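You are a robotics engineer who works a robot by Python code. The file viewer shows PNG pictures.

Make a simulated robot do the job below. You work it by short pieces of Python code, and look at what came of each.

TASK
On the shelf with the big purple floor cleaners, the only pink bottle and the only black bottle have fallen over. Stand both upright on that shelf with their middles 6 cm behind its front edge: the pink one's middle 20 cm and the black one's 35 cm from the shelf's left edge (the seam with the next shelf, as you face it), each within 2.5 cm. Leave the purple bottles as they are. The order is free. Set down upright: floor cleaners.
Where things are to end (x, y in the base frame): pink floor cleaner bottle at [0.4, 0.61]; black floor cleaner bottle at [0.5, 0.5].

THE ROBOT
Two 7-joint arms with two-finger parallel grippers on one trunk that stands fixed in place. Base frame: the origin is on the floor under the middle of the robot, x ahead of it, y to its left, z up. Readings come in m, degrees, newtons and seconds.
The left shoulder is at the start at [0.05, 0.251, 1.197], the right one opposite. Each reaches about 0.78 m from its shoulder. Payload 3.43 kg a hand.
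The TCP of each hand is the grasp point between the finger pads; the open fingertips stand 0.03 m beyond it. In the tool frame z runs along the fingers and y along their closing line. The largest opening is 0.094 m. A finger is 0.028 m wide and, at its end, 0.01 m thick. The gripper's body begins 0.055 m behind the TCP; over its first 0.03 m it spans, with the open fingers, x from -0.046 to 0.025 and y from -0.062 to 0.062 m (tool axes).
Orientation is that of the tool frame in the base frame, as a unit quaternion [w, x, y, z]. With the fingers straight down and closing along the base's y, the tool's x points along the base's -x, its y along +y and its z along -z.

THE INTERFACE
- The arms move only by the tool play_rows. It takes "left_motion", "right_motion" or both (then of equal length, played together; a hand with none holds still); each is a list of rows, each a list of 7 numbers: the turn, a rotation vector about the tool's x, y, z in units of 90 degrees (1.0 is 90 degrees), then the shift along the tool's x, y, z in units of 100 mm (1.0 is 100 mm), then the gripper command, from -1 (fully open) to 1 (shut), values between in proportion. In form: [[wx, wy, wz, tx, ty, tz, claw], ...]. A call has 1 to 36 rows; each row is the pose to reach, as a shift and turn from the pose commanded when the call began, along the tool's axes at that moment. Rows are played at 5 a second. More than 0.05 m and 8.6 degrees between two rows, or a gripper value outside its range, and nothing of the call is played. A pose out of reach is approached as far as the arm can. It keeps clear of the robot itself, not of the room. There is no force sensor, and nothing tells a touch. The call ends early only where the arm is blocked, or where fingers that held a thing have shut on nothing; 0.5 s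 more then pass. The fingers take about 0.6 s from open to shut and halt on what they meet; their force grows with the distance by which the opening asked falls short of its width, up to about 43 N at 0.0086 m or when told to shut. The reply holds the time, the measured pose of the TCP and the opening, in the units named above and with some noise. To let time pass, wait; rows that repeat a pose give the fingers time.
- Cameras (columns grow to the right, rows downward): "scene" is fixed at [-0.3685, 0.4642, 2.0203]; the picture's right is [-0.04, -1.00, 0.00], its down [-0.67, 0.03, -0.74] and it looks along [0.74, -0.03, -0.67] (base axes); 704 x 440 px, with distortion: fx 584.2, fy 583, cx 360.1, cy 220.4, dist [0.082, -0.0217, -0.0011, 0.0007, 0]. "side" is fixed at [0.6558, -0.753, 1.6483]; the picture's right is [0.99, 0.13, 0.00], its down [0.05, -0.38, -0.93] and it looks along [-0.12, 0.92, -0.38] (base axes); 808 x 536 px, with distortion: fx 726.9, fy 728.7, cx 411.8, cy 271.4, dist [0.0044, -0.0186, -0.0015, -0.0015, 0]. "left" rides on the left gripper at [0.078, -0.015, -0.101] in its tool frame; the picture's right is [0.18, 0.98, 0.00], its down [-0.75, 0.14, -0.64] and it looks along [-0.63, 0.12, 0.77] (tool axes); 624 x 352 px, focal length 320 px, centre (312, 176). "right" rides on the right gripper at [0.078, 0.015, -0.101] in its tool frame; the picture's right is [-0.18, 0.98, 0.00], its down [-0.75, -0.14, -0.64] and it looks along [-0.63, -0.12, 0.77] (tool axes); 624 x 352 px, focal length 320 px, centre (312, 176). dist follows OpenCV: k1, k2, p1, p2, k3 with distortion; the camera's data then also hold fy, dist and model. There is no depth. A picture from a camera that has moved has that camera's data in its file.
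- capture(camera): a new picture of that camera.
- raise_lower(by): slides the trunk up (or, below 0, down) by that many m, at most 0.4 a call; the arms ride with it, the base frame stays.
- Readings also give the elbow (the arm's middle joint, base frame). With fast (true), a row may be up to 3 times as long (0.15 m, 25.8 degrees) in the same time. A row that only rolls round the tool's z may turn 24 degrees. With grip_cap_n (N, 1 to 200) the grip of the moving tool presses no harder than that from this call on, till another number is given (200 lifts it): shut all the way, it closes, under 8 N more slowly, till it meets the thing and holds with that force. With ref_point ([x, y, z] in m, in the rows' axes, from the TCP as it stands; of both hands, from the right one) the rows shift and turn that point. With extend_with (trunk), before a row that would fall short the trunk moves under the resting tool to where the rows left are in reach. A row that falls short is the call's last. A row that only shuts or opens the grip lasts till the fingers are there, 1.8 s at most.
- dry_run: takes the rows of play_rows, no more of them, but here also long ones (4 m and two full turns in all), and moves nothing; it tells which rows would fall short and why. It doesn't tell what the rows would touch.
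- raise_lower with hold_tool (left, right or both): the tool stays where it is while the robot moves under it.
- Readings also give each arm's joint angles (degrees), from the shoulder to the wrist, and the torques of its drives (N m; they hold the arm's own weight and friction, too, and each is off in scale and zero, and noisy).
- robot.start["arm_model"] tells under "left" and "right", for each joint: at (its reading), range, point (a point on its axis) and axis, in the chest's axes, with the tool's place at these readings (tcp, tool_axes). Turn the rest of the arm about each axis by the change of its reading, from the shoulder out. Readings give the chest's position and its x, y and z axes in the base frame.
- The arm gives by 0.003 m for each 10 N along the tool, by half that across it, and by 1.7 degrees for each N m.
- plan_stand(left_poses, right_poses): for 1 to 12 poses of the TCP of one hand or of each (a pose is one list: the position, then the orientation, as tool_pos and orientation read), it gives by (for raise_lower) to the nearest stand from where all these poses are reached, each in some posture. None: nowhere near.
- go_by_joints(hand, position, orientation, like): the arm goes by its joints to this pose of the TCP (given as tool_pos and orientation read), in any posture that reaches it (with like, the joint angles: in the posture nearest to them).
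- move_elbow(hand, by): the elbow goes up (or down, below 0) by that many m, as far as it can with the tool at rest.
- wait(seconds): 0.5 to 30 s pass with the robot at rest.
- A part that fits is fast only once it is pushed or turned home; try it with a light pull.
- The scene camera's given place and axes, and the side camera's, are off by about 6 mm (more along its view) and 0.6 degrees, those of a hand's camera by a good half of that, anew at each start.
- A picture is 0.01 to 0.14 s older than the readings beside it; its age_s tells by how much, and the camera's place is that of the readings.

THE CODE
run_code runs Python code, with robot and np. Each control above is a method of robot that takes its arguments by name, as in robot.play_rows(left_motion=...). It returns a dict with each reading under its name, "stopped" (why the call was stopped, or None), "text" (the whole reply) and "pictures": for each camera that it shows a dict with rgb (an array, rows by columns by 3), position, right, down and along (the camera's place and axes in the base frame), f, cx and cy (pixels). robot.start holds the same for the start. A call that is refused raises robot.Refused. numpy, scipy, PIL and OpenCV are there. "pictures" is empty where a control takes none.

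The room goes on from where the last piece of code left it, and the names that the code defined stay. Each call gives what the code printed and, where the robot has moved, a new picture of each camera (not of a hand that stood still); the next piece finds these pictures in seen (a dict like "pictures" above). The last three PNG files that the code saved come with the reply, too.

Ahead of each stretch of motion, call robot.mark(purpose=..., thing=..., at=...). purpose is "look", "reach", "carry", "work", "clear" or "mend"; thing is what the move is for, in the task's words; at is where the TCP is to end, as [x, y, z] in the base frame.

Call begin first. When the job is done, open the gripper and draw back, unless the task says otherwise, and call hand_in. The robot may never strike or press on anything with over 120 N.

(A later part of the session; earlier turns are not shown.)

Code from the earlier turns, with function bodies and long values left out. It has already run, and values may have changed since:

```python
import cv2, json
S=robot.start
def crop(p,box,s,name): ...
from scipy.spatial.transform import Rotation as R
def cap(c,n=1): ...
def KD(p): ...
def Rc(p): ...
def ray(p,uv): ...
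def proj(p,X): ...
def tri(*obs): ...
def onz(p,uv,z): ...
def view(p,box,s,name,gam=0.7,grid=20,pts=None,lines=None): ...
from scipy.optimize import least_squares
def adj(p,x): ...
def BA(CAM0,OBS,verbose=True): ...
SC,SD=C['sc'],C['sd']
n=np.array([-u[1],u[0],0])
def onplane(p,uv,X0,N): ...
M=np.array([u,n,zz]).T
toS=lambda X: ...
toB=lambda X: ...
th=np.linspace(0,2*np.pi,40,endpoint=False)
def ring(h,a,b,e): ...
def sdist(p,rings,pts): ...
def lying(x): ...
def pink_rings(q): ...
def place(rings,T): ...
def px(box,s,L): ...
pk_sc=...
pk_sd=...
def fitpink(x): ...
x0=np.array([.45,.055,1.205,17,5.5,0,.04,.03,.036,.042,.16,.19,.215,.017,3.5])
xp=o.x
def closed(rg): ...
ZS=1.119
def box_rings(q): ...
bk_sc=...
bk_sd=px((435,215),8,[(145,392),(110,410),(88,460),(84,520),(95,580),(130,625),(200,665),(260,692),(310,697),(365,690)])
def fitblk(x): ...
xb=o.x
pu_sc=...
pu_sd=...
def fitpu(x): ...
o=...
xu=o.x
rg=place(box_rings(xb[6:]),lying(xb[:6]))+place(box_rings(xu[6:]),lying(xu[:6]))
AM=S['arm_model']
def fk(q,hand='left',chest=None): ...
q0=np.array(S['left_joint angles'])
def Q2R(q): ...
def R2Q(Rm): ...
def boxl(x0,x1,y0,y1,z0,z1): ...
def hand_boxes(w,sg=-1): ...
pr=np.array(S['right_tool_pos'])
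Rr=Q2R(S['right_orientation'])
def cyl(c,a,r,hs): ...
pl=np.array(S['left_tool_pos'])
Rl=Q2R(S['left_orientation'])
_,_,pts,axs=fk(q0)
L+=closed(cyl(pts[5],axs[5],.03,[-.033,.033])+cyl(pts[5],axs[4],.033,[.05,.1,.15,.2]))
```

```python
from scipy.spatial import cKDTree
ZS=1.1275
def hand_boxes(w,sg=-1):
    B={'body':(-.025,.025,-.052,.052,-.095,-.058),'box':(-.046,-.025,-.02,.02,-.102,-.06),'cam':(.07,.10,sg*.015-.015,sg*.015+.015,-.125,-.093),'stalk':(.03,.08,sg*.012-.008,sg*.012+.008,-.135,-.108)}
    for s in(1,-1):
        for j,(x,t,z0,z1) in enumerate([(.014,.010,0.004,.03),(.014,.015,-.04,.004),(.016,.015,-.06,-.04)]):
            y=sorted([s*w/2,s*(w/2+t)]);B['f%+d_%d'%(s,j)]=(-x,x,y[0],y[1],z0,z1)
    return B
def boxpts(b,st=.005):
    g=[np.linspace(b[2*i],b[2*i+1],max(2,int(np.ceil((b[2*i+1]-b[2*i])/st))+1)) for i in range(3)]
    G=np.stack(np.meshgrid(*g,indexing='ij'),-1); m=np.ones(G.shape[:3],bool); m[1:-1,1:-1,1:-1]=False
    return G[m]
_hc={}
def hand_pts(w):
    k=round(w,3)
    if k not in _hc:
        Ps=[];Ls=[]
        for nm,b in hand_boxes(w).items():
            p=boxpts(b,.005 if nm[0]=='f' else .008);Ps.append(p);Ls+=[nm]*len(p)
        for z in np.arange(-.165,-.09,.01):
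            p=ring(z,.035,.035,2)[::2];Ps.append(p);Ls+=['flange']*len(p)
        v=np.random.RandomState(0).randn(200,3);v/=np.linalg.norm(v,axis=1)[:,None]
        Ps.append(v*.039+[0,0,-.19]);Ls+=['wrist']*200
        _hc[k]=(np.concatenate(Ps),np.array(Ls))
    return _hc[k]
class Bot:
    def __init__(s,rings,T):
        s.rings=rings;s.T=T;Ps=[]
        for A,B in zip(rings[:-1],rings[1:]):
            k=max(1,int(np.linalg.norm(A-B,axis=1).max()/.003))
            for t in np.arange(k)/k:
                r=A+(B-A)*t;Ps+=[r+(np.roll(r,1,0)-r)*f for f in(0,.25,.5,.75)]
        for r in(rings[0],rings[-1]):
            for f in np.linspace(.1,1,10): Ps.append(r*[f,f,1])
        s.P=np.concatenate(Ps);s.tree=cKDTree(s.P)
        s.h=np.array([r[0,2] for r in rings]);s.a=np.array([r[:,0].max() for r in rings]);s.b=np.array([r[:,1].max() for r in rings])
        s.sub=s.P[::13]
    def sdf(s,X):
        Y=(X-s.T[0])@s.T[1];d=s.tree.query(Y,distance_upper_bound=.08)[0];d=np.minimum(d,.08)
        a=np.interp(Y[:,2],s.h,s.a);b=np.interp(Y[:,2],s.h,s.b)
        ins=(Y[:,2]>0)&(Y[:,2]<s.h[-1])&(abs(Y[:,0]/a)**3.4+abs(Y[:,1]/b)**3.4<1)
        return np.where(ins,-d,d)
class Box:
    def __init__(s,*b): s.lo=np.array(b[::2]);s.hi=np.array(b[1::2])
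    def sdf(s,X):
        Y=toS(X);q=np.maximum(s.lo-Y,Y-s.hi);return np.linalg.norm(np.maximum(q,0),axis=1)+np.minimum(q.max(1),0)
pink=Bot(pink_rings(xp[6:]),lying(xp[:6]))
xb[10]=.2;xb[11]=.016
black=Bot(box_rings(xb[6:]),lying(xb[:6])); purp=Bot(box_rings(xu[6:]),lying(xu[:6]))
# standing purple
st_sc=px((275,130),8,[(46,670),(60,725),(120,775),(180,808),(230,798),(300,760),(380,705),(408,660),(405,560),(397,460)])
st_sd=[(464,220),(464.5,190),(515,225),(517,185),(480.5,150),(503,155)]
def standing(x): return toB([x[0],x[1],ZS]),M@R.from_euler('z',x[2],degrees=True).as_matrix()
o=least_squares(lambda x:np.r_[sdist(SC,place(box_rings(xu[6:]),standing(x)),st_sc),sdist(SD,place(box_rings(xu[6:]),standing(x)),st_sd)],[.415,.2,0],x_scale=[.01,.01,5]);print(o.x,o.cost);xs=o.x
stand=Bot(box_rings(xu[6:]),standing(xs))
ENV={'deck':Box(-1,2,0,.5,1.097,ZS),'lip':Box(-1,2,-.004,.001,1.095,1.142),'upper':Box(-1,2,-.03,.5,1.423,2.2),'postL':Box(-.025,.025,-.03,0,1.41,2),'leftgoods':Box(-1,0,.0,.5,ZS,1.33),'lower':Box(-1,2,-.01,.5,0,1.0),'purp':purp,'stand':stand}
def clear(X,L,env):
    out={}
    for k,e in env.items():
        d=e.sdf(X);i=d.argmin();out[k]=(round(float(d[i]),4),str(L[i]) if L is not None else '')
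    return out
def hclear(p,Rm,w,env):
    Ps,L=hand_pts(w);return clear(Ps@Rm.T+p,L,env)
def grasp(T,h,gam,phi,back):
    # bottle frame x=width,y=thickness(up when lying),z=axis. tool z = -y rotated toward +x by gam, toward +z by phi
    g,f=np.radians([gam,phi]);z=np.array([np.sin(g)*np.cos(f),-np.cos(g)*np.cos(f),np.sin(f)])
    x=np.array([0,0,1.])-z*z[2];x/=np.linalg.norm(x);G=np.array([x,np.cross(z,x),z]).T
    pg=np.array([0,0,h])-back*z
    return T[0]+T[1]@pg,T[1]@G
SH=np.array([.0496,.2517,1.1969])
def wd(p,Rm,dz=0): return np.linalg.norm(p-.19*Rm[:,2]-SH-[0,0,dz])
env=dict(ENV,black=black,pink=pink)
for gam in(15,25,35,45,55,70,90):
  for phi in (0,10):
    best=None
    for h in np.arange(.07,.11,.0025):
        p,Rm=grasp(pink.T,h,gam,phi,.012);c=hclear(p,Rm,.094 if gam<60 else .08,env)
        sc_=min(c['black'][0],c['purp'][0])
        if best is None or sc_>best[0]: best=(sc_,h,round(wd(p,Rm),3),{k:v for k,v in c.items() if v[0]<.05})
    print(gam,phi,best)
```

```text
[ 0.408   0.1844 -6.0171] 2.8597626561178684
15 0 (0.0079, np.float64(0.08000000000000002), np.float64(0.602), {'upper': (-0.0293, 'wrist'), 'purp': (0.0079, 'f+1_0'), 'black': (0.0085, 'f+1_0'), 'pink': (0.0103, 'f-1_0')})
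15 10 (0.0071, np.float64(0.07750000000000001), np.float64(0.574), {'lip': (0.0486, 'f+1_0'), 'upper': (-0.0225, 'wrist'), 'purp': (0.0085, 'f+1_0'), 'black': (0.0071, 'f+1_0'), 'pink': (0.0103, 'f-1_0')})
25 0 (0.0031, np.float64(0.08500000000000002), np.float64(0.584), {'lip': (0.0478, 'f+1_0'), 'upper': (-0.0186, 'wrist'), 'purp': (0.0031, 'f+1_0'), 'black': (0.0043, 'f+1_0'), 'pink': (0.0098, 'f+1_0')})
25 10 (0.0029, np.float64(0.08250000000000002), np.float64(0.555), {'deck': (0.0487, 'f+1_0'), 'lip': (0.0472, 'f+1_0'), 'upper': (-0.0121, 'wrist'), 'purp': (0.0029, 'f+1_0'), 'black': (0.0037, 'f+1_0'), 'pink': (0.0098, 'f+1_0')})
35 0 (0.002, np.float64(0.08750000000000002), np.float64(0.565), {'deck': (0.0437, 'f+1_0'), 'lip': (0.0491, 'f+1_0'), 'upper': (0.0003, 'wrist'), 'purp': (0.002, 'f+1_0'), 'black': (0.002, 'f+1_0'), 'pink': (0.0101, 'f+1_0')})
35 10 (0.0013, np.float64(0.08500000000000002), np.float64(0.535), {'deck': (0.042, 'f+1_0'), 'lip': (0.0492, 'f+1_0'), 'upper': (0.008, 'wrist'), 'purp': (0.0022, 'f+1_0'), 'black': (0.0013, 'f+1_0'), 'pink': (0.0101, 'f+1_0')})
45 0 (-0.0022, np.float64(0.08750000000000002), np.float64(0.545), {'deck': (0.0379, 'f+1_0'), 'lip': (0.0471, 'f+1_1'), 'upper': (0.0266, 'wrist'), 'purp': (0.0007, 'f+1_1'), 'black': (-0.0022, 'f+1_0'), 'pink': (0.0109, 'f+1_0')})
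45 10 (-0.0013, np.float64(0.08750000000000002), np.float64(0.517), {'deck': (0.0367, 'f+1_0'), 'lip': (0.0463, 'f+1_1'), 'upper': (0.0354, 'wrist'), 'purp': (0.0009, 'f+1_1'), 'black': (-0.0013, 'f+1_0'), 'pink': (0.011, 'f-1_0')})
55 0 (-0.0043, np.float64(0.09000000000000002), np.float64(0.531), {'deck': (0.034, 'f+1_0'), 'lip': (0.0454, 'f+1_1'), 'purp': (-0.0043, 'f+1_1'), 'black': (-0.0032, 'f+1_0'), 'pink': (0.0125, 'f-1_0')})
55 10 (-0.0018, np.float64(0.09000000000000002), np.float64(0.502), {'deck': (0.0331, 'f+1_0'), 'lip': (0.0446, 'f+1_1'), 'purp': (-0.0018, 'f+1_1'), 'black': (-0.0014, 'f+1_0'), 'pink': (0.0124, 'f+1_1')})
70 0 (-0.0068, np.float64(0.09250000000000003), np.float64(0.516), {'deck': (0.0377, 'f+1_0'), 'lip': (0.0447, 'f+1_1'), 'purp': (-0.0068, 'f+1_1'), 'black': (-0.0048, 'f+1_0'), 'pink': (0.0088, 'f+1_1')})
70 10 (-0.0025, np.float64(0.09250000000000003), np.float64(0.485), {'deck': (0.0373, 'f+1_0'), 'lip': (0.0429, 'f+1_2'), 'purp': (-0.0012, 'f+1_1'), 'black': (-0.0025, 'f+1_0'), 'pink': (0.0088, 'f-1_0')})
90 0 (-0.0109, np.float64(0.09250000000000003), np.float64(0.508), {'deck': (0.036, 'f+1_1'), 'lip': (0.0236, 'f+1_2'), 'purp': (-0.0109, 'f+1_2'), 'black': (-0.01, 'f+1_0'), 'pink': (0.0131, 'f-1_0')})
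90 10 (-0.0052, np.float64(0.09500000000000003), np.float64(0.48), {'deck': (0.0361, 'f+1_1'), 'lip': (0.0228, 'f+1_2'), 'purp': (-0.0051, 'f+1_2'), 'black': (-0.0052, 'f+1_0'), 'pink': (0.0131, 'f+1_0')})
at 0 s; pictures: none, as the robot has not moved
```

```python
def final_pose(T,p,Rm,s,d,toolyaw,dz=0):
    # bottle upright at (s,d); toolyaw: heading of tool z relative to inward (deg, + = to the left)
    G=T[1].T@Rm;pg=T[1].T@(p-T[0])
    hd=np.degrees(np.arctan2(G[1,2],G[0,2]))
    Tf=(toB([s,d,ZS+dz]),M@R.from_euler('z',90+toolyaw-hd,degrees=True).as_matrix())
    return Tf[0]+Tf[1]@pg,Tf[1]@G,Tf
fmt=lambda c,t=.04:{k:v for k,v in c.items() if v[0]<t}
for gam in(30,35,40,45):
  for phi in (5,10,15,20):
    best=None
    for h in np.arange(.075,.1,.002):
        p,Rm=grasp(pink.T,h,gam,phi,.015);c=hclear(p,Rm,.086,env)
        sc_=min(c['black'][0],c['purp'][0])
        if best is None or sc_>best[0]:
            pf,Rf,Tf=final_pose(pink.T,p,Rm,.2,.06,10)
            best=(sc_,round(float(h),3),round(float(wd(p,Rm)),3),c['upper'][0],c['pink'][0],fmt(hclear(pf,Rf,.094,ENV)))
    print(gam,phi,best)
print('black')
envb=dict(ENV,black=black)
for gam in(0,-8,-15):
  for phi in(20,25,30):
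    for h in(.08,.095,.11):
        p,Rm=grasp(black.T,h,gam,phi,.014);c=hclear(p,Rm,.088,envb)
        pf,Rf,Tf=final_pose(black.T,p,Rm,.35,.06,0)
        print(gam,phi,h,round(wd(p,Rm),3),round(wd(p,Rm,.019),3),fmt(c,.03),'|',fmt(hclear(pf,Rf,.094,ENV),.03))
```

```text
30 5 (0.004, 0.085, 0.559, -0.0091, 0.0059, {'deck': (0.0332, 'box'), 'lip': (0.0183, 'box')})
30 10 (0.0032, 0.085, 0.545, -0.0043, 0.0059, {'deck': (0.0267, 'box'), 'lip': (0.0117, 'box')})
30 15 (0.0037, 0.083, 0.53, 0.0001, 0.0059, {'deck': (0.0176, 'box'), 'lip': (0.0028, 'box')})
30 20 (0.0038, 0.083, 0.518, 0.006, 0.0059, {'deck': (0.0099, 'box'), 'lip': (-0.0021, 'box')})
35 5 (0.0028, 0.087, 0.55, 0.0011, 0.0061, {'deck': (0.0352, 'box'), 'lip': (0.0203, 'box')})
35 10 (0.0024, 0.085, 0.534, 0.0056, 0.0061, {'deck': (0.0267, 'box'), 'lip': (0.0117, 'box')})
35 15 (0.0026, 0.085, 0.521, 0.0101, 0.0061, {'deck': (0.0195, 'box'), 'lip': (0.0048, 'box')})
35 20 (0.0025, 0.083, 0.507, 0.0165, 0.0061, {'deck': (0.0099, 'box'), 'lip': (-0.0021, 'box')})
40 5 (0.0018, 0.089, 0.541, 0.0135, 0.0064, {'deck': (0.0372, 'box'), 'lip': (0.0222, 'box')})
40 10 (0.0021, 0.087, 0.525, 0.0188, 0.0064, {'deck': (0.0287, 'box'), 'lip': (0.0136, 'box')})
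40 15 (0.0013, 0.085, 0.51, 0.0246, 0.0064, {'deck': (0.0195, 'box'), 'lip': (0.0048, 'box')})
40 20 (0.0023, 0.085, 0.498, 0.0307, 0.0064, {'deck': (0.0118, 'box'), 'lip': (-0.0008, 'box')})
45 5 (0.0013, 0.089, 0.531, 0.0297, 0.007, {'deck': (0.0372, 'box'), 'lip': (0.0222, 'box')})
45 10 (0.0016, 0.089, 0.517, 0.0343, 0.007, {'deck': (0.0306, 'box'), 'lip': (0.0155, 'box')})
45 15 (0.0016, 0.089, 0.503, 0.0393, 0.007, {'deck': (0.0235, 'box'), 'lip': (0.0088, 'box')})
45 20 (0.0019, 0.087, 0.489, 0.0451, 0.007, {'deck': (0.0138, 'box'), 'lip': (-0.0006, 'box')})
black
0 20 0.08 0.582 0.577 {'deck': (0.0092, 'f+1_0'), 'purp': (0.0097, 'f+1_1'), 'stand': (0.0195, 'f-1_0'), 'black': (0.0067, 'f-1_0')} | {'deck': (0.0091, 'box'), 'lip': (-0.0014, 'box')}
0 20 0.095 0.595 0.59 {'deck': (0.0092, 'f+1_0'), 'purp': (0.0102, 'f+1_1'), 'stand': (0.0062, 'f-1_0'), 'black': (0.0068, 'f-1_0')} | {'deck': (0.0228, 'box'), 'lip': (0.0078, 'box')}
0 20 0.11 0.607 0.603 {'deck': (0.0092, 'f+1_0'), 'purp': (0.0108, 'f+1_1'), 'stand': (-0.0034, 'f-1_0'), 'black': (0.0068, 'f+1_0')} | {'lip': (0.022, 'box')}
0 25 0.08 0.566 0.562 {'deck': (0.0086, 'f+1_0'), 'purp': (0.0095, 'f+1_1'), 'stand': (0.0187, 'f-1_0'), 'black': (0.0068, 'f-1_0')} | {'deck': (0.0012, 'box'), 'lip': (-0.0013, 'box')}
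0 25 0.095 0.579 0.574 {'deck': (0.0086, 'f+1_0'), 'purp': (0.0101, 'f+1_1'), 'stand': (0.0054, 'f-1_0'), 'black': (0.0068, 'f-1_0')} | {'deck': (0.0147, 'box'), 'lip': (0.0016, 'box')}
0 25 0.11 0.592 0.587 {'deck': (0.0086, 'f+1_0'), 'purp': (0.0107, 'f+1_1'), 'stand': (-0.0035, 'f-1_0'), 'black': (0.0068, 'f-1_0')} | {'deck': (0.0284, 'box'), 'lip': (0.0139, 'box')}
0 30 0.08 0.551 0.547 {'deck': (0.0082, 'f+1_0'), 'purp': (0.0094, 'f+1_1'), 'stand': (0.0182, 'f-1_0'), 'black': (0.0067, 'f+1_0')} | {'deck': (-0.0038, 'box'), 'lip': (-0.0012, 'box')}
0 30 0.095 0.563 0.559 {'deck': (0.0082, 'f+1_0'), 'purp': (0.01, 'f+1_1'), 'stand': (0.0051, 'f-1_0'), 'black': (0.0067, 'f+1_0')} | {'deck': (0.0068, 'box'), 'lip': (-0.0008, 'box')}
0 30 0.11 0.576 0.572 {'deck': (0.0082, 'f+1_0'), 'purp': (0.0106, 'f+1_1'), 'stand': (-0.0039, 'f-1_0'), 'black': (0.0067, 'f-1_0')} | {'deck': (0.0194, 'box'), 'lip': (0.0049, 'box')}
-8 20 0.08 0.569 0.565 {'deck': (0.0022, 'f-1_0'), 'purp': (0.011, 'f+1_1'), 'stand': (0.0013, 'cam'), 'black': (0.0061, 'f-1_0')} | {'deck': (0.0091, 'box'), 'lip': (-0.0014, 'box')}
-8 20 0.095 0.582 0.578 {'deck': (0.0022, 'f-1_0'), 'purp': (0.0115, 'f+1_1'), 'stand': (-0.002, 'cam'), 'black': (0.0061, 'f-1_0')} | {'deck': (0.0228, 'box'), 'lip': (0.0078, 'box')}
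-8 20 0.11 0.595 0.591 {'deck': (0.0022, 'f-1_0'), 'purp': (0.0121, 'f+1_1'), 'stand': (-0.0025, 'f-1_1'), 'black': (0.0061, 'f-1_0')} | {'lip': (0.022, 'box')}
-8 25 0.08 0.554 0.549 {'deck': (0.0016, 'f-1_0'), 'purp': (0.0107, 'f+1_1'), 'stand': (0.003, 'cam'), 'black': (0.0061, 'f-1_0')} | {'deck': (0.0012, 'box'), 'lip': (-0.0013, 'box')}
-8 25 0.095 0.567 0.562 {'deck': (0.0016, 'f-1_0'), 'purp': (0.0113, 'f+1_1'), 'stand': (0.0005, 'cam'), 'black': (0.0061, 'f-1_0')} | {'deck': (0.0147, 'box'), 'lip': (0.0016, 'box')}
-8 25 0.11 0.58 0.575 {'deck': (0.0016, 'f-1_0'), 'purp': (0.0118, 'f+1_1'), 'stand': (-0.0022, 'f-1_0'), 'black': (0.0061, 'f-1_0')} | {'deck': (0.0284, 'box'), 'lip': (0.0139, 'box')}
-8 30 0.08 0.539 0.534 {'deck': (0.0012, 'f-1_0'), 'purp': (0.0106, 'f+1_1'), 'stand': (0.0096, 'cam'), 'black': (0.0061, 'f-1_0')} | {'deck': (-0.0038, 'box'), 'lip': (-0.0012, 'box')}
-8 30 0.095 0.552 0.547 {'deck': (0.0012, 'f-1_0'), 'purp': (0.0112, 'f+1_1'), 'stand': (0.0018, 'cam'), 'black': (0.0061, 'f-1_0')} | {'deck': (0.0068, 'box'), 'lip': (-0.0008, 'box')}
-8 30 0.11 0.565 0.56 {'deck': (0.0012, 'f-1_0'), 'purp': (0.0117, 'f+1_1'), 'stand': (-0.0022, 'f-1_0'), 'black': (0.0061, 'f+1_0')} | {'deck': (0.0194, 'box'), 'lip': (0.0049, 'box')}
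-15 20 0.08 0.559 0.554 {'deck': (-0.0038, 'f-1_0'), 'purp': (0.012, 'f+1_0'), 'stand': (-0.0158, 'cam'), 'black': (0.0055, 'f+1_0')} | {'deck': (0.0091, 'box'), 'lip': (-0.0014, 'box')}
-15 20 0.095 0.572 0.567 {'deck': (-0.0038, 'f-1_0'), 'purp': (0.0126, 'f+1_0'), 'stand': (-0.0183, 'cam'), 'black': (0.0055, 'f+1_0')} | {'deck': (0.0228, 'box'), 'lip': (0.0078, 'box')}
-15 20 0.11 0.585 0.581 {'deck': (-0.0038, 'f-1_0'), 'purp': (0.0131, 'f+1_0'), 'stand': (-0.0188, 'cam'), 'black': (0.0055, 'f-1_0')} | {'lip': (0.022, 'box')}
-15 25 0.08 0.543 0.539 {'deck': (-0.0044, 'f-1_0'), 'purp': (0.0119, 'f+1_0'), 'stand': (-0.0093, 'cam'), 'black': (0.0055, 'f-1_0')} | {'deck': (0.0012, 'box'), 'lip': (-0.0013, 'box')}
-15 25 0.095 0.556 0.552 {'deck': (-0.0044, 'f-1_0'), 'purp': (0.0125, 'f+1_0'), 'stand': (-0.0173, 'cam'), 'black': (0.0055, 'f-1_0')} | {'deck': (0.0147, 'box'), 'lip': (0.0016, 'box')}
-15 25 0.11 0.57 0.565 {'deck': (-0.0044, 'f-1_0'), 'purp': (0.0131, 'f+1_0'), 'stand': (-0.0184, 'cam'), 'black': (0.0055, 'f-1_0')} | {'deck': (0.0284, 'box'), 'lip': (0.0139, 'box')}
-15 30 0.08 0.528 0.524 {'deck': (-0.0048, 'f-1_0'), 'purp': (0.0118, 'f+1_0'), 'stand': (0.0026, 'cam'), 'black': (0.0055, 'f+1_0')} | {'deck': (-0.0038, 'box'), 'lip': (-0.0012, 'box')}
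-15 30 0.095 0.541 0.537 {'deck': (-0.0048, 'f-1_0'), 'purp': (0.0124, 'f+1_0'), 'stand': (-0.0121, 'cam'), 'black': (0.0055, 'f-1_0')} | {'deck': (0.0068, 'box'), 'lip': (-0.0008, 'box')}
-15 30 0.11 0.555 0.55 {'deck': (-0.0048, 'f-1_0'), 'purp': (0.0129, 'f+1_0'), 'stand': (-0.0178, 'cam'), 'black': (0.0055, 'f+1_0')} | {'deck': (0.0194, 'box'), 'lip': (0.0049, 'box')}
at 0 s; pictures: none, as the robot has not moved
```

```python
RNG=np.array(AM['left']['range'])
def jac(q,chest=None):
    p,Rm,pts,axs=fk(q,chest=chest);return p,Rm,pts,np.r_[np.cross(axs,p-pts).T,axs.T]
def ik(pt,Rt,q,chest=None,it=60,lim=True):
    q=np.array(q,float)
    for i in range(it):
        p,Rm,pts,J=jac(q,chest);e=np.r_[pt-p,R.from_matrix(Rt@Rm.T).as_rotvec()*.2];J[3:]*=.2
        if np.linalg.norm(e)<1e-4:break
        dq=np.degrees(J.T@np.linalg.solve(J@J.T+1e-5*np.eye(6),e));dq*=min(1,15/np.abs(dq).max())
        q=q+dq
        if lim:q=np.clip(q,RNG[:,0],RNG[:,1])
    return q,np.linalg.norm(e)
pG,RG=grasp(pink.T,.088,42,7,.015)
pF,RF,TF=final_pose(pink.T,pG,RG,.2,.06,10)
bG,bRG=grasp(black.T,.1,0,26,.012)
bF,bRF,bTF=final_pose(black.T,bG,bRG,.35,.054,0)
rs=np.random.RandomState(1)
for nm,(p,Rm) in dict(pG=(pG,RG),pF=(pF,RF),bG=(bG,bRG),bF=(bF,bRF)).items():
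    sols=[]
    for k in range(80):
        q,e=ik(p,Rm,rs.uniform(RNG[:,0],RNG[:,1]))
        if e<2e-4 and all(np.abs(q-s).max()>22 for s in sols): sols.append(q)
    print(nm,toS(p))
    for q in sorted(sols,key=lambda q:(q[5]>0,q[2])): print('  ',q.round(),'elbow',toS(fk(q)[2][3]).round(2))
```

```text
pG [0.5352 0.069  1.2301]
   [107.  33. -86.  59.  56. -92. 170.] elbow [ 0.28 -0.16  1.28]
   [  87.   24.  -39.   59.   16. -104.  153.] elbow [ 0.33 -0.17  1.2 ]
   [  80.    3.    4.   59.  -30. -101.  130.] elbow [ 0.41 -0.22  1.17]
   [ 94. -21.  58.  59. -81. -78. 115.] elbow [ 0.47 -0.3   1.23]
   [ 121.  -22.  115.   59. -131.  -54.  122.] elbow [ 0.45 -0.33  1.33]
   [ 111.   33.  -93.   59. -119.   89.   -8.] elbow [ 0.28 -0.17  1.29]
   [  88.   25.  -42.   59. -161.  104.  -25.] elbow [ 0.32 -0.17  1.2 ]
   [ 81.   9.  -9.  59. 164. 104. -43.] elbow [ 0.38 -0.2   1.17]
   [ 85. -11.  31.  59. 123.  91. -60.] elbow [ 0.45 -0.27  1.19]
   [ 96. -22.  63.  59.  95.  76. -66.] elbow [ 0.47 -0.31  1.24]
   [133. -12. 147.  59.   9.  46. -40.] elbow [ 0.4  -0.32  1.38]
pF [0.2026 0.0453 1.2137]
   [ 78. 101. -80. 126.  -7. -80. -85.] elbow [-0.03 -0.26  1.21]
   [ 46. 104. -54. 126.  -5. -81. -77.] elbow [-0.02 -0.26  1.25]
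   [ 22. 112. -37. 126.  -2. -82. -67.] elbow [-0.01 -0.26  1.29]
   [ -3. 133. -29. 126.   7. -80. -41.] elbow [ 0.07 -0.26  1.39]
   [ -21.   66.   34.  126.  -14.  -75. -111.] elbow [-0.   -0.26  1.09]
   [  22.   17.   36.  126.  -18.  -57. -172.] elbow [ 0.22 -0.29  0.94]
   [ 30.   7.  42. 126. -15. -53. 172.] elbow [ 0.29 -0.29  0.95]
   [ 54. -13.  60. 126.  -4. -48. 131.] elbow [ 0.42 -0.3   1.03]
   [-58.  77.  61. 126. -10. -79. -95.] elbow [-0.03 -0.26  1.16]
   [ 77. -21.  80. 126.   6. -48. 100.] elbow [ 0.47 -0.3   1.13]
   [105. -19. 105. 126.  15. -54.  64.] elbow [ 0.46 -0.3   1.27]
   [124. -12. 121. 126.  19. -60.  41.] elbow [ 0.42 -0.3   1.35]
   [144.   4. 136. 126.  18. -68.  13.] elbow [ 0.32 -0.28  1.43]
   [  1.  45.  29. 126. 162.  68.  44.] elbow [ 0.07 -0.27  0.99]
   [ 14.  27.  33. 126. 161.  61.  22.] elbow [ 0.16 -0.28  0.95]
   [ 129.   -9.  124.  126. -161.   61. -145.] elbow [ 0.4  -0.29  1.37]
bG [0.5011 0.1244 1.1675]
   [ 115.   21. -145.   25.  124.  -74. -141.] elbow [ 0.33 -0.19  1.3 ]
   [ 106.   26.  -99.   25.   81.  -83. -139.] elbow [ 0.32 -0.17  1.27]
   [  97.   24.  -56.   25.   42.  -91. -143.] elbow [ 0.33 -0.17  1.24]
   [  94.   20.  -32.   25.   19.  -93. -148.] elbow [ 0.34 -0.18  1.23]
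   [ 115.    7.  147.   25. -164.  -69. -155.] elbow [ 0.37 -0.21  1.31]
   [ 115.   21. -143.   25.  -58.   74.   39.] elbow [ 0.33 -0.19  1.3 ]
   [ 105.   26.  -91.   25. -107.   85.   41.] elbow [ 0.32 -0.17  1.27]
   [  96.   23.  -51.   25. -143.   91.   36.] elbow [ 0.33 -0.17  1.24]
   [  93.   20.  -29.   25. -164.   94.   32.] elbow [ 0.34 -0.18  1.23]
   [ 92.  11.  15.  25. 152.  93.  22.] elbow [ 0.37 -0.19  1.23]
   [ 95.   5.  43.  25. 124.  88.  17.] elbow [ 0.39 -0.21  1.24]
   [101.   2.  73.  25.  94.  82.  15.] elbow [ 0.39 -0.22  1.26]
   [107.   1. 103.  25.  63.  75.  17.] elbow [ 0.39 -0.22  1.28]
   [115.   7. 147.  25.  16.  69.  25.] elbow [ 0.37 -0.21  1.31]
bF [0.35   0.0432 1.2222]
   [ 115.   73. -130.  115.  -27.  -93.  -71.] elbow [ 0.08 -0.17  1.23]
   [ 71.  76. -80. 115. -34. -87. -82.] elbow [ 0.07 -0.18  1.17]
   [ 25.  63. -23. 115. -44. -74. -98.] elbow [ 0.08 -0.2   1.07]
   [ -38.  147.   -4.  115.    7. -101.  -28.] elbow [ 0.21 -0.21  1.38]
   [  18.   33.    4.  115.  -52.  -50. -122.] elbow [ 0.16 -0.26  0.96]
   [-47. 116.  25. 115. -19. -97. -61.] elbow [ 0.1  -0.18  1.28]
   [  28.   -4.   28.  115.  -34.  -21. -172.] elbow [ 0.33 -0.34  0.94]
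   [ 32. -10.  33. 115. -20. -17. 168.] elbow [ 0.36 -0.35  0.95]
   [ 38. -18.  41. 115.   7. -16. 134.] elbow [ 0.4  -0.36  0.98]
   [-66. 107.  51. 115. -27. -93. -72.] elbow [ 0.08 -0.17  1.23]
   [116. -23. 132. 115.  46. -71.  28.] elbow [ 0.46 -0.33  1.31]
   [ 126.   69. -144.  115.  157.   95.  113.] elbow [ 0.09 -0.17  1.25]
   [ 71.  76. -80. 115. 146.  87.  98.] elbow [ 0.07 -0.18  1.17]
   [ 24.  62. -22. 115. 136.  73.  81.] elbow [ 0.08 -0.2   1.07]
   [ 19.  24.   9. 115. 128.  43.  51.] elbow [ 0.19 -0.28  0.95]
   [ 25.   3.  22. 115. 136.  26.  24.] elbow [ 0.29 -0.32  0.94]
   [ 32. -11.  33. 115. 162.  17. -14.] elbow [ 0.36 -0.35  0.96]
   [  41.  -21.   45.  115. -160.   17.  -62.] elbow [ 0.41 -0.37  0.99]
   [ 122.  -18.  139.  115. -137.   76. -158.] elbow [ 0.44 -0.32  1.33]
at 0 s; pictures: none, as the robot has not moved
```

```python
def arm_pts(q,chest=None):
    p,Rm,pts,axs=fk(q,chest=chest)
    X=[pts[3]+(pts[5]-pts[3])*t for t in np.linspace(0,1,12)]+[pts[1]+(pts[3]-pts[1])*t for t in np.linspace(0,1,8)]
    r=list(np.interp(np.linspace(0,1,12),[0,.3,1],[.058,.038,.035]))+[.055]*8
    return np.array(X),np.array(r)
def aclear(q,env,chest=None):
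    X,r=arm_pts(q,chest);return min((round(float((e.sdf(X)-r).min()),3),k) for k,e in env.items() if isinstance(e,Box))
pPre=pG-.06*RG[:,2]-.03*n
qPre,e=ik(pPre,RG,[85,-5,25,75,130,100,-55]);print(qPre,e,toS(pPre),toS(fk(qPre)[2][3]))
for t in np.linspace(0,1,11):
    q=q0+(qPre-q0)*t;p,Rm,pts,_=fk(q)
    dl=np.linalg.norm(np.cross(p-pl,pPre-pl))/np.linalg.norm(pPre-pl)
    print(round(t,1),p.round(3),toS(p).round(3),round(dl,3),fmt(hclear(p,Rm,.094,env),.079),aclear(q,env))
def rows_from(p0,R0,poses,g):
    gs=np.broadcast_to(g,len(poses))
    return [list(map(float,np.r_[R.from_matrix(R0.T@Rm).as_rotvec()/(np.pi/2),R0.T@(p-p0)/.1,gi])) for (p,Rm),gi in zip(poses,gs)]
r=robot.dry_run(left_motion=rows_from(pl,Rl,[(pPre,RG),(pG,RG)],-1));print(r)
print(robot.plan_stand(left_poses=[list(map(float,p))+R2Q(Rm) for p,Rm in[(pG,RG),(pF,RF),(bG,bRG),(bF,bRF)]]))
```

```text
[ 82.6493 -13.4223  17.5879  71.2718 126.833  106.8033 -61.6928] 6.141679181848098e-07 [ 0.5347 -0.0016  1.2742] [ 0.4587 -0.2795  1.1786]
0.0 [0.154 0.234 1.382] [ 0.295 -0.38   1.382] 0.001 {} (0.273, 'postL')
0.1 [0.108 0.258 1.412] [ 0.245 -0.395  1.412] 0.04 {} (0.236, 'postL')
0.2 [0.06  0.306 1.437] [ 0.177 -0.396  1.437] 0.098 {} (0.2, 'upper')
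0.3 [0.02  0.381 1.445] [ 0.096 -0.371  1.445] 0.177 {} (0.133, 'upper')
0.4 [0.006 0.475 1.425] [ 0.02  -0.315  1.425] 0.269 {'upper': (0.0604, 'wrist'), 'postL': (0.0617, 'wrist')} (0.064, 'upper')
0.5 [0.034 0.569 1.377] [-0.027 -0.229  1.377] 0.354 {'upper': (0.0043, 'wrist'), 'postL': (0.0179, 'wrist'), 'leftgoods': (0.077, 'cam')} (0.008, 'upper')
0.6 [0.112 0.638 1.316] [-0.022 -0.125  1.316] 0.408 {'upper': (0.0294, 'wrist'), 'postL': (0.0389, 'body'), 'leftgoods': (-0.005, 'cam')} (0.033, 'upper')
0.7 [0.234 0.658 1.259] [ 0.05  -0.024  1.259] 0.405 {'deck': (0.0773, 'f+1_0'), 'lip': (0.0628, 'f+1_0'), 'upper': (0.0497, 'wrist'), 'leftgoods': (-0.0013, 'f-1_0')} (0.054, 'upper')
0.8 [0.378 0.613 1.228] [0.184 0.047 1.228] 0.332 {'deck': (0.0359, 'f+1_0'), 'lip': (0.032, 'f+1_0'), 'upper': (0.0441, 'wrist'), 'stand': (0.0669, 'cam')} (0.048, 'upper')
0.9 [0.509 0.5   1.234] [0.357 0.06  1.234] 0.19 {'deck': (0.0447, 'f+1_0'), 'lip': (0.0455, 'f+1_0'), 'upper': (0.0166, 'wrist'), 'stand': (0.0511, 'f-1_0'), 'black': (0.0733, 'f+1_1'), 'pink': (0.0418, 'body')} (0.02, 'upper')
1.0 [0.591 0.33  1.274] [ 0.535 -0.002  1.274] 0.0 {'lip': (0.0734, 'f+1_0'), 'upper': (0.0235, 'cam'), 'purp': (0.0488, 'f+1_0'), 'black': (0.064, 'f+1_0'), 'pink': (0.0378, 'f-1_0')} (0.065, 'upper')
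{'stopped': None, 'text': 'every row is in reach', 'every row is in reach': '', 'pictures': {}}
{'stopped': None, 'text': 'by: None', 'by': None, 'pictures': {}}
at 0 s; pictures: scene, side
```

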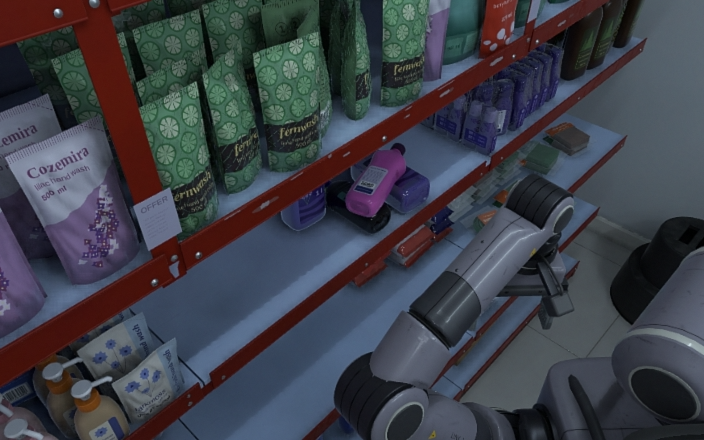

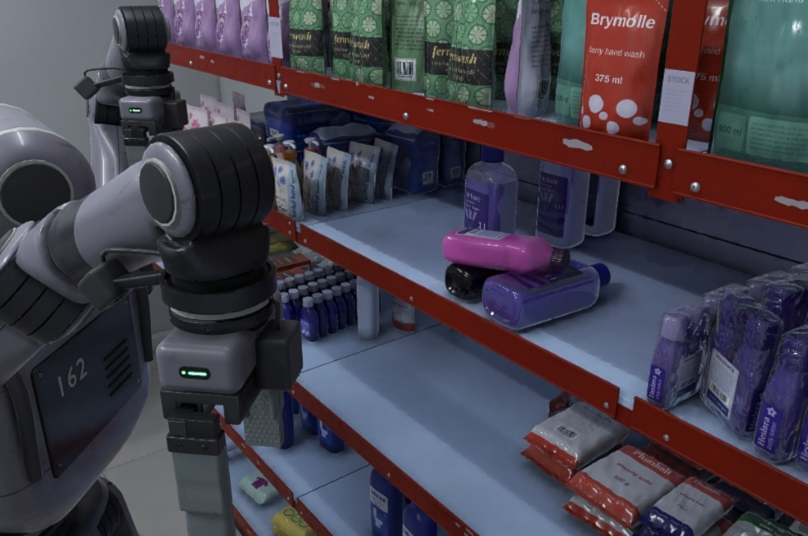

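```python
PS=lambda p,Rm:list(map(float,p))+R2Q(Rm)
for nm,(p,Rm) in dict(pG=(pG,RG),pF=(pF,RF),bG=(bG,bRG),bF=(bF,bRF)).items():
    print(nm,robot.plan_stand(left_poses=[PS(p,Rm)])['text'])
for phi in(24,26,28,30,33,36,40):
    p,Rm=grasp(black.T,.1,0,phi,.012)
    print(phi,round(wd(p,Rm),4),robot.plan_stand(left_poses=[PS(p,Rm)])['text'],'|',robot.dry_run(left_motion=rows_from(pl,Rl,[(pPre,RG),(p,Rm)],-1))['text'])
print(robot.dry_run(left_motion=rows_from(pl,Rl,[(pPre,RG),(pG,RG),(pF,RF)],-1))['text'])
```

```text
pG by: 0.0
pF by: 0.0
bG by: None
bF by: 0.0
24 0.5864 by: None | left hand would fall short: row 2 (row 2: joint 1, 2 at its end (1 is at the shoulder); short by 0.086 m and 147.0 degrees; another posture of the arm reaches the last pose; with extend_with the robot looks for a place from which the rows are in reach)
26 0.5803 by: None | left hand would fall short: row 2 (row 2: joint 1, 2 at its end (1 is at the shoulder); short by 0.087 m and 151.0 degrees; another posture of the arm reaches the last pose; with extend_with the robot looks for a place from which the rows are in reach)
28 0.5742 by: None | left hand would fall short: row 2 (row 2: joint 1, 2 at its end (1 is at the shoulder); short by 0.089 m and 154.0 degrees; another posture of the arm reaches the last pose; with extend_with the robot looks for a place from which the rows are in reach)
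30 0.5681 by: None | left hand would fall short: row 2 (row 2: joint 1, 2 at its end (1 is at the shoulder); short by 0.091 m and 156.0 degrees; another posture of the arm reaches the last pose; with extend_with the robot looks for a place from which the rows are in reach)
33 0.5592 by: None | left hand would fall short: row 2 (row 2: joint 1, 2 at its end (1 is at the shoulder); short by 0.092 m and 160.0 degrees; another posture of the arm reaches the last pose; with extend_with the robot looks for a place from which the rows are in reach)
36 0.5505 by: 0.0 | left hand would fall short: row 2 (row 2: joint 1, 2 at its end (1 is at the shoulder); short by 0.096 m and 165.0 degrees; another posture of the arm reaches the last pose; with extend_with the robot looks for a place from which the rows are in reach)
40 0.5393 by: 0.0 | left hand would fall short: row 2 (row 2: joint 1, 2 at its end (1 is at the shoulder); short by 0.099 m and 171.0 degrees; another posture of the arm reaches the last pose; with extend_with the robot looks for a place from which the rows are in reach)
left hand would fall short: row 3 (row 3: joint 2, 7 at its end (1 is at the shoulder); short by 0.127 m and 108.0 degrees; another posture of the arm reaches the last pose; with extend_with the robot looks for a place from which the rows are in reach)
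at 0 s; pictures: scene, side
```

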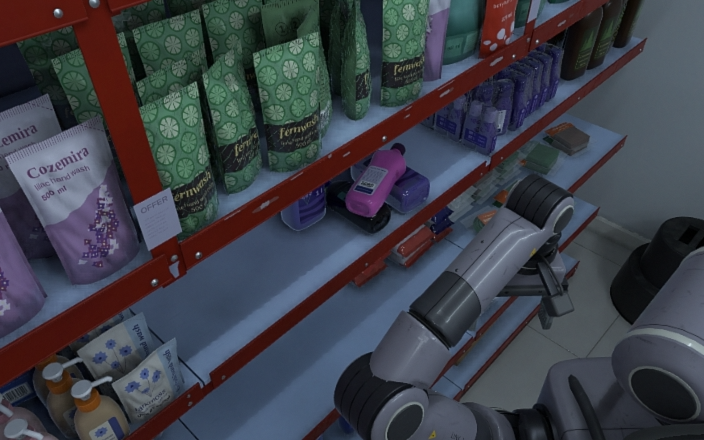

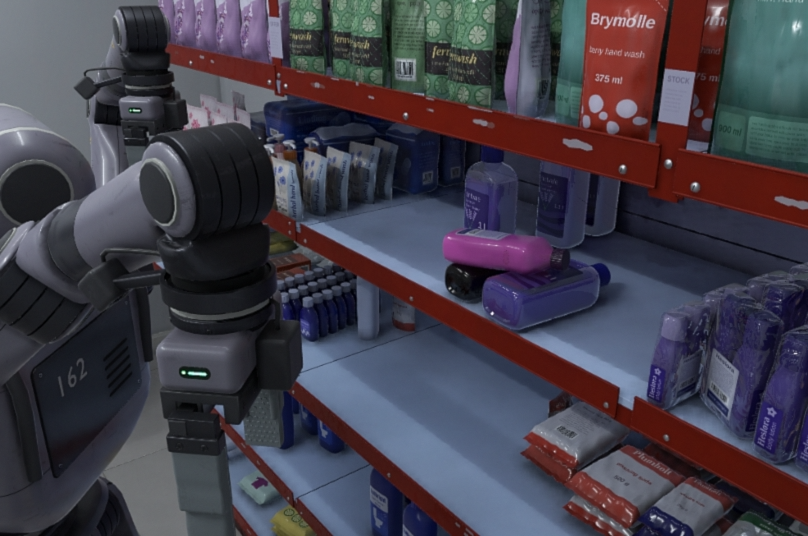

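```python
from scipy.optimize import minimize
print(tri((SC,(690,335)),(SD,(30,185))))
HEAD=np.array([0.0,0,1.43])
ts=np.linspace(0,1,11)
def leg(qa,qb):
    out=[fk(qa+(qb-qa)*t) for t in ts]
    Pp=np.array([o[0] for o in out]);W=np.array([o[2][5] for o in out]);Rs=[o[1] for o in out]
    Cm=np.array([o[0]+o[1]@[.09,-.015,-.11] for o in out])
    dv=np.linalg.norm(np.cross(Pp-Pp[0],Pp[-1]-Pp[0]),axis=1)/np.linalg.norm(Pp[-1]-Pp[0])
    rot=sum(np.arccos(np.clip((np.trace(a.T@b)-1)/2,-1,1)) for a,b in zip(Rs[:-1],Rs[1:]))
    ln=lambda A:np.linalg.norm(np.diff(A,axis=0),axis=1).sum()
    return Pp,W,Cm,dv.max(),rot,ln(Pp),ln(W)
pPre=pG-.055*RG[:,2]-.045*n
qPre,e=ik(pPre,RG,[85,-5,25,75,130,100,-55]);print(qPre)
def cost(qm,v=False):
    c=0
    for i,(a,b) in enumerate([(q0,qm),(qm,qPre)]):
        Pp,W,Cm,dv,rot,lp,lw=leg(a,b)
        c+=lp+.5*lw+.1*rot+20*max(0,dv-.1)
        A=np.r_[Pp,W,Cm]
        c+=10*np.maximum(0,.22-np.linalg.norm(A-HEAD,axis=1)).sum()
        c+=10*np.maximum(0,.2-np.linalg.norm(Pp-[.03,.17,1.15],axis=1)).sum()
        c+=10*np.maximum(0,toS(A)[:,1]+(.16 if i==0 else 0)).sum()+10*np.maximum(0,toS(W)[:,1]+.12).sum()
        c+=10*max(0,min(Pp[0,2],Pp[-1,2])-Pp[:,2].min()-.025)
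        if v: print(i,dv,np.degrees(rot),lp,lw);print(np.c_[Pp,toS(Pp)[:,:2],toS(W)].round(3))
    return c
best=None
for g in([40,40,20,125,100,90,-60],[30,20,30,130,110,90,-60],[50,60,0,120,60,100,-100]):
    o=minimize(cost,g,method='Powell',bounds=[(a+8,b-8) for a,b in RNG],options=dict(maxfev=900,xtol=.5,ftol=1e-3));print(o.fun,o.x.round())
    if best is None or o.fun<best.fun:best=o
cost(best.x,True)
```

```text
(array([0.0869, 0.0282, 1.4043]), [0.0037, 0.0037])
[ 81.0319 -14.7538  16.7401  74.4483 125.9939 108.107  -62.358 ]
1.6346285742762379 [ 53.  20. -16. 135.  65.  98. -99.]
1.6272754230077315 [  50.    9.  -17.  134.   52.  104. -101.]
1.6805276273367935 [ 76.  15. -12. 122.  60. 105. -74.]
0 0.07148258263157488 188.0322166494835 0.23495595505592282 0.6357700151114929
[[ 0.154  0.234  1.382  0.295 -0.38   0.295 -0.38   1.572]
 [ 0.141  0.262  1.371  0.266 -0.37   0.245 -0.317  1.552]
 [ 0.129  0.284  1.359  0.242 -0.362  0.211 -0.26   1.515]
 [ 0.119  0.301  1.347  0.223 -0.357  0.197 -0.212  1.467]
 [ 0.113  0.317  1.337  0.207 -0.351  0.203 -0.178  1.415]
 [ 0.11   0.332  1.327  0.194 -0.342  0.228 -0.159  1.367]
 [ 0.112  0.348  1.318  0.185 -0.329  0.266 -0.158  1.326]
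 [ 0.122  0.361  1.309  0.182 -0.313  0.311 -0.174  1.299]
 [ 0.139  0.37   1.3    0.188 -0.294  0.356 -0.206  1.285]
 [ 0.163  0.372  1.293  0.204 -0.276  0.392 -0.252  1.285]
 [ 0.191  0.362  1.291  0.23  -0.263  0.415 -0.308  1.295]]
1 0.08576962400277602 84.75749161705154 0.4434074285763979 0.2424265074962854
[[ 0.191  0.362  1.291  0.23  -0.263  0.415 -0.308  1.295]
 [ 0.229  0.377  1.305  0.246 -0.225  0.426 -0.286  1.312]
 [ 0.269  0.392  1.314  0.264 -0.187  0.437 -0.264  1.329]
 [ 0.31   0.406  1.319  0.283 -0.148  0.446 -0.243  1.345]
 [ 0.353  0.415  1.319  0.306 -0.111  0.455 -0.222  1.359]
 [ 0.395  0.42   1.315  0.333 -0.077  0.464 -0.203  1.371]
 [ 0.438  0.418  1.308  0.365 -0.049  0.475 -0.185  1.382]
 [ 0.479  0.407  1.299  0.401 -0.027  0.486 -0.17   1.391]
 [ 0.518  0.388  1.289  0.442 -0.013  0.5   -0.157  1.399]
 [ 0.553  0.36   1.279  0.487 -0.008  0.516 -0.147  1.405]
 [ 0.583  0.322  1.271  0.535 -0.013  0.533 -0.142  1.411]]
at 0 s; pictures: none, as the robot has not moved
```

```python
HEAD=np.array([0.06,0,1.41])
def ang(a,b): return np.arccos(np.clip((np.trace(a.T@b)-1)/2,-1,1))
def cost(qm,v=False):
    Pp,W,Cm,dv,rot,lp,lw=leg(q0,qm)
    c=lp+.5*lw+.2*rot+20*max(0,dv-.13)
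    A=np.r_[Pp,W,Cm]
    c+=10*np.maximum(0,.21-np.linalg.norm(A-HEAD,axis=1)).sum()
    c+=10*np.maximum(0,.17-np.linalg.norm(np.r_[Pp,Cm]-[.05,.22,1.19],axis=1)).sum()
    c+=10*np.maximum(0,toS(A)[:,1]+.14).sum()
    c+=10*max(0,min(Pp[0,2],Pp[-1,2])-Pp[:,2].min()-.025)
    p,Rm,pts,_=fk(qm)
    c+=np.linalg.norm(p-pPre)+.5*np.linalg.norm(pts[5]-(pPre-.19*RG[:,2]))+.2*ang(Rm,RG)+.002*np.linalg.norm(qm-qPre)
    if v: print(dv,np.degrees(rot),np.degrees(ang(Rm,RG)),lp,lw);print(np.c_[Pp,toS(Pp)[:,:2],toS(W),toS(Cm)].round(3))
    return c
best=None
for g in([53,20,-16,135,65,98,-99],[50,0,10,125,110,100,-60]):
    o=minimize(cost,g,method='Nelder-Mead',bounds=[(a+8,b-8) for a,b in RNG],options=dict(maxfev=1500,initial_simplex=np.r_[[g],np.array(g)-12*np.eye(7)]));print(o.fun,o.x.round())
    if best is None or o.fun<best.fun:best=o
cost(best.x,True);qm=best.x
from scipy.spatial.transform import Slerp
def lin(a,b,k):
    sl=Slerp([0,1],R.from_matrix([a[1],b[1]]))
    return [(a[0]+(b[0]-a[0])*t,sl(t).as_matrix()) for t in np.arange(1,k+1)/k]
q=qm
for p,Rm in lin(fk(qm)[:2],(pPre,RG),10):
    q,e=ik(p,Rm,q);print(q.round(),round(e,4),fmt(hclear(p,Rm,.094,env),.07),aclear(q,env))
for t in ts:
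    q=q0+(qm-q0)*t;p,Rm,pts,_=fk(q);X=hand_pts(.094)[0]@Rm.T+p;A,r=arm_pts(q)
    print(round(t,1),'hand-upper arm',(np.linalg.norm(X[:,None]-A[None,12:],axis=2).min()).round(3),'head',np.linalg.norm(X-HEAD,axis=1).min().round(3),aclear(q,env))
```

```text
2.1232008375272176 [  62.   51.   -9.  122.   22.  107. -113.]
2.1232012780754284 [  62.   51.   -9.  122.   22.  107. -113.]
0.014139963025256823 115.25803879984798 144.5937802265697 0.11741135027343705 0.44461793180767867
[[ 0.154  0.234  1.382  0.295 -0.38   0.295 -0.38   1.572  0.242 -0.455
   1.492]
 [ 0.143  0.257  1.378  0.271 -0.371  0.25  -0.34   1.564  0.206 -0.427
   1.492]
 [ 0.134  0.277  1.371  0.25  -0.364  0.213 -0.302  1.547  0.173 -0.399
   1.486]
 [ 0.127  0.292  1.363  0.235 -0.358  0.187 -0.266  1.522  0.146 -0.37
   1.474]
 [ 0.121  0.303  1.354  0.223 -0.354  0.173 -0.234  1.492  0.127 -0.341
   1.459]
 [ 0.118  0.311  1.346  0.214 -0.351  0.173 -0.207  1.462  0.116 -0.312
   1.441]
 [ 0.115  0.317  1.339  0.209 -0.349  0.185 -0.186  1.433  0.114 -0.284
   1.424]
 [ 0.114  0.32   1.334  0.206 -0.348  0.207 -0.173  1.409  0.121 -0.259
   1.408]
 [ 0.114  0.321  1.331  0.205 -0.347  0.238 -0.17   1.39   0.138 -0.238
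   1.395]
 [ 0.114  0.321  1.329  0.205 -0.347  0.275 -0.177  1.378  0.163 -0.223
   1.387]
 [ 0.115  0.319  1.33   0.207 -0.347  0.312 -0.195  1.373  0.193 -0.216
   1.384]]
[  67.   38.  -15.  115.   21.  115. -113.] 0.0002 {} (0.093, 'lip')
[ 66.   5.  -0. 107.  20. 115. -87.] 0.0027 {} (0.132, 'upper')
[ 70. -18.  14. 100.  23. 115. -66.] 0.0013 {} (0.135, 'upper')
[ 73. -23.  17.  94.  33. 115. -62.] 0.0146 {} (0.134, 'upper')
[ 75. -23.  16.  89.  46. 115. -61.] 0.0282 {} (0.13, 'upper')
[ 77. -23.  16.  85.  60. 115. -60.] 0.0311 {'upper': (0.0673, 'cam')} (0.128, 'upper')
[ 78. -23.  16.  82.  75. 115. -59.] 0.0216 {'upper': (0.0603, 'cam')} (0.129, 'upper')
[ 79. -23.  16.  80.  91. 115. -60.] 0.0001 {'upper': (0.0529, 'cam')} (0.128, 'upper')
[ 81. -23.  21.  78. 104. 108. -62.] 0.0 {'upper': (0.0445, 'cam'), 'pink': (0.0595, 'f-1_0')} (0.107, 'upper')
[ 84. -21.  27.  74. 116. 102. -66.] 0.0001 {'upper': (0.0344, 'cam'), 'purp': (0.0559, 'f+1_0'), 'pink': (0.0367, 'f-1_0')} (0.077, 'upper')
0.0 hand-upper arm 0.133 head 0.189 (0.273, 'postL')
0.1 hand-upper arm 0.124 head 0.209 (0.251, 'postL')
0.2 hand-upper arm 0.116 head 0.225 (0.231, 'postL')
0.3 hand-upper arm 0.107 head 0.238 (0.201, 'upper')
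0.4 hand-upper arm 0.099 head 0.25 (0.169, 'upper')
0.5 hand-upper arm 0.093 head 0.259 (0.142, 'upper')
0.6 hand-upper arm 0.089 head 0.266 (0.121, 'upper')
0.7 hand-upper arm 0.087 head 0.273 (0.109, 'upper')
0.8 hand-upper arm 0.088 head 0.28 (0.109, 'upper')
0.9 hand-upper arm 0.087 head 0.286 (0.101, 'lip')
1.0 hand-upper arm 0.088 head 0.291 (0.093, 'lip')
at 0 s; pictures: none, as the robot has not moved
```

```python
cands=[]
for j5 in(65,85,105):
    bd=[(a+8,b-8) for a,b in RNG];bd[4]=(j5,156);bd[5]=(0,102)
    g=np.array([53,20,-5,128,j5+12,98,-90.])
    o=minimize(cost,g,method='Nelder-Mead',bounds=bd,options=dict(maxfev=1200,initial_simplex=np.r_[[g],g-12*np.eye(7)]));print(o.fun,o.x.round())
    cost(o.x,True);cands.append(o.x);q=o.x
    for p,Rm in lin(fk(q)[:2],(pPre,RG),8):
        q,e=ik(p,Rm,q);print(q.round(),round(e,4),fmt(hclear(p,Rm,.094,env),.07),aclear(q,env))
```

```text
2.2402447599571875 [ 55.  30. -13. 127.  65. 102. -89.]
0.0893546507138785 176.54879272072955 102.27957532082263 0.2754010034772728 0.5483692083965235
[[ 0.154  0.234  1.382  0.295 -0.38   0.295 -0.38   1.572  0.242 -0.455
   1.492]
 [ 0.136  0.254  1.377  0.268 -0.378  0.247 -0.328  1.559  0.203 -0.422
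   1.496]
 [ 0.12   0.271  1.373  0.244 -0.378  0.211 -0.279  1.532  0.167 -0.385
   1.493]
 [ 0.105  0.289  1.371  0.222 -0.376  0.191 -0.236  1.496  0.138 -0.345
   1.483]
 [ 0.094  0.308  1.37   0.2   -0.37   0.187 -0.201  1.455  0.119 -0.301
   1.466]
 [ 0.088  0.331  1.37   0.179 -0.358  0.199 -0.175  1.415  0.114 -0.256
   1.445]
 [ 0.089  0.356  1.368  0.162 -0.339  0.225 -0.16   1.379  0.125 -0.213
   1.422]
 [ 0.1    0.381  1.365  0.153 -0.314  0.262 -0.159  1.35   0.153 -0.175
   1.4  ]
 [ 0.122  0.401  1.361  0.154 -0.284  0.304 -0.172  1.331  0.197 -0.15
   1.383]
 [ 0.154  0.412  1.359  0.169 -0.254  0.347 -0.199  1.322  0.254 -0.141
   1.374]
 [ 0.192  0.409  1.36   0.198 -0.229  0.384 -0.238  1.322  0.317 -0.152
   1.376]]
[ 59.  21. -16. 122.  67. 108. -89.] 0.0 {} (0.133, 'lip')
[ 62.  13. -17. 116.  71. 113. -86.] 0.0 {} (0.149, 'lip')
[ 64.   4. -14. 110.  77. 115. -82.] 0.0001 {} (0.175, 'lip')
[ 66.  -5.  -9. 104.  84. 115. -77.] 0.0001 {} (0.185, 'upper')
[ 69. -10.  -3.  98.  93. 115. -72.] 0.0001 {} (0.169, 'upper')
[ 72. -14.   3.  91. 104. 114. -68.] 0.0001 {'upper': (0.0631, 'f-1_2')} (0.146, 'upper')
[ 77. -15.  10.  84. 114. 111. -65.] 0.0001 {'upper': (0.0513, 'cam'), 'pink': (0.0659, 'f-1_0')} (0.115, 'upper')
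[ 81. -16.  18.  74. 125. 107. -63.] 0.0 {'upper': (0.0344, 'cam'), 'purp': (0.0559, 'f+1_0'), 'pink': (0.0367, 'f-1_0')} (0.077, 'upper')
2.309738428002195 [ 52.  25. -10. 135.  85. 102. -82.]
0.12974008988808003 196.67428850641573 84.11691759206347 0.3787975087073804 0.5254708438184839
[[ 0.154  0.234  1.382  0.295 -0.38   0.295 -0.38   1.572  0.242 -0.455
   1.492]
 [ 0.13   0.251  1.375  0.266 -0.385  0.248 -0.328  1.555  0.201 -0.423
   1.496]
 [ 0.108  0.267  1.372  0.239 -0.39   0.215 -0.28   1.526  0.165 -0.386
   1.494]
 [ 0.087  0.286  1.373  0.211 -0.391  0.196 -0.24   1.487  0.135 -0.344
   1.485]
 [ 0.071  0.312  1.375  0.181 -0.384  0.194 -0.208  1.445  0.116 -0.297
   1.468]
 [ 0.063  0.344  1.377  0.153 -0.366  0.207 -0.186  1.404  0.112 -0.248
   1.446]
 [ 0.068  0.381  1.374  0.13  -0.337  0.233 -0.178  1.368  0.126 -0.202
   1.42 ]
 [ 0.088  0.416  1.368  0.119 -0.298  0.267 -0.182  1.34   0.16  -0.164
   1.395]
 [ 0.123  0.442  1.358  0.125 -0.254  0.304 -0.199  1.322  0.211 -0.142
   1.376]
 [ 0.172  0.453  1.35   0.152 -0.213  0.338 -0.229  1.313  0.274 -0.14
   1.366]
 [ 0.226  0.44   1.347  0.199 -0.183  0.366 -0.268  1.313  0.339 -0.163
   1.368]]
[ 56.  18. -13. 130.  86. 106. -82.] 0.0 {} (0.144, 'lower')
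[ 59.  11. -13. 124.  89. 111. -81.] 0.0001 {} (0.158, 'lip')
[ 62.   5. -12. 118.  94. 114. -78.] 0.0 {} (0.171, 'lip')
[ 64.  -1.  -9. 111. 100. 115. -75.] 0.0001 {} (0.188, 'lip')
[ 67.  -6.  -4. 103. 106. 115. -72.] 0.0001 {'upper': (0.0684, 'f-1_1')} (0.169, 'upper')
[ 71. -10.   1.  95. 114. 115. -68.] 0.0 {'upper': (0.0606, 'f-1_2')} (0.144, 'upper')
[ 75. -12.   7.  86. 121. 113. -64.] 0.0001 {'upper': (0.0508, 'cam'), 'pink': (0.0617, 'f-1_0')} (0.113, 'upper')
[ 80. -13.  14.  74. 129. 110. -61.] 0.0001 {'upper': (0.0344, 'cam'), 'purp': (0.0559, 'f+1_0'), 'pink': (0.0367, 'f-1_0')} (0.077, 'upper')
2.466659527046496 [ 61.  69. -29. 136. 106.  99. -99.]
0.1299999999323441 190.53265786233933 117.87260935870627 0.3882432156549034 0.4276527016329965
[[ 0.154  0.234  1.382  0.295 -0.38   0.295 -0.38   1.572  0.242 -0.455
   1.492]
 [ 0.128  0.239  1.375  0.273 -0.395  0.262 -0.339  1.557  0.213 -0.434
   1.499]
 [ 0.102  0.244  1.377  0.251 -0.409  0.236 -0.301  1.533  0.185 -0.408
   1.504]
 [ 0.08   0.254  1.388  0.229 -0.419  0.218 -0.268  1.504  0.16  -0.375
   1.506]
 [ 0.062  0.271  1.405  0.204 -0.419  0.211 -0.24   1.471  0.141 -0.335
   1.503]
 [ 0.053  0.298  1.424  0.178 -0.406  0.214 -0.219  1.436  0.132 -0.289
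   1.493]
 [ 0.057  0.333  1.442  0.156 -0.379  0.226 -0.206  1.403  0.136 -0.241
   1.476]
 [ 0.076  0.37   1.454  0.143 -0.339  0.246 -0.202  1.372  0.157 -0.197
   1.454]
 [ 0.112  0.402  1.46   0.146 -0.291  0.272 -0.206  1.345  0.195 -0.161
   1.427]
 [ 0.162  0.42   1.459  0.169 -0.243  0.3   -0.22   1.324  0.248 -0.14
   1.399]
 [ 0.221  0.417  1.453  0.213 -0.203  0.327 -0.242  1.306  0.311 -0.14
   1.371]]
[  66.   50.  -34.  130.  101.  104. -104.] 0.0 {} (0.089, 'lip')
[  69.   37.  -35.  122.   99.  111. -103.] 0.0 {} (0.093, 'lip')
[ 69.  24. -31. 114.  99. 115. -98.] 0.0001 {'upper': (0.0694, 'f-1_0')} (0.113, 'lip')
[ 69.  10. -23. 106.  99. 115. -92.] 0.0001 {'upper': (0.0389, 'f-1_0')} (0.148, 'lip')
[ 70.  -0. -14.  98. 103. 115. -84.] 0.0001 {'upper': (0.0381, 'f-1_1')} (0.176, 'upper')
[ 73.  -7.  -5.  90. 110. 115. -76.] 0.0001 {'upper': (0.045, 'f-1_1')} (0.151, 'upper')
[ 77. -11.   4.  83. 120. 114. -67.] 0.0 {'upper': (0.0449, 'f-1_2')} (0.118, 'upper')
[ 80. -13.  14.  74. 129. 110. -61.] 0.0 {'upper': (0.0344, 'cam'), 'purp': (0.0559, 'f+1_0'), 'pink': (0.0367, 'f-1_0')} (0.077, 'upper')
at 0 s; pictures: none, as the robot has not moved
```

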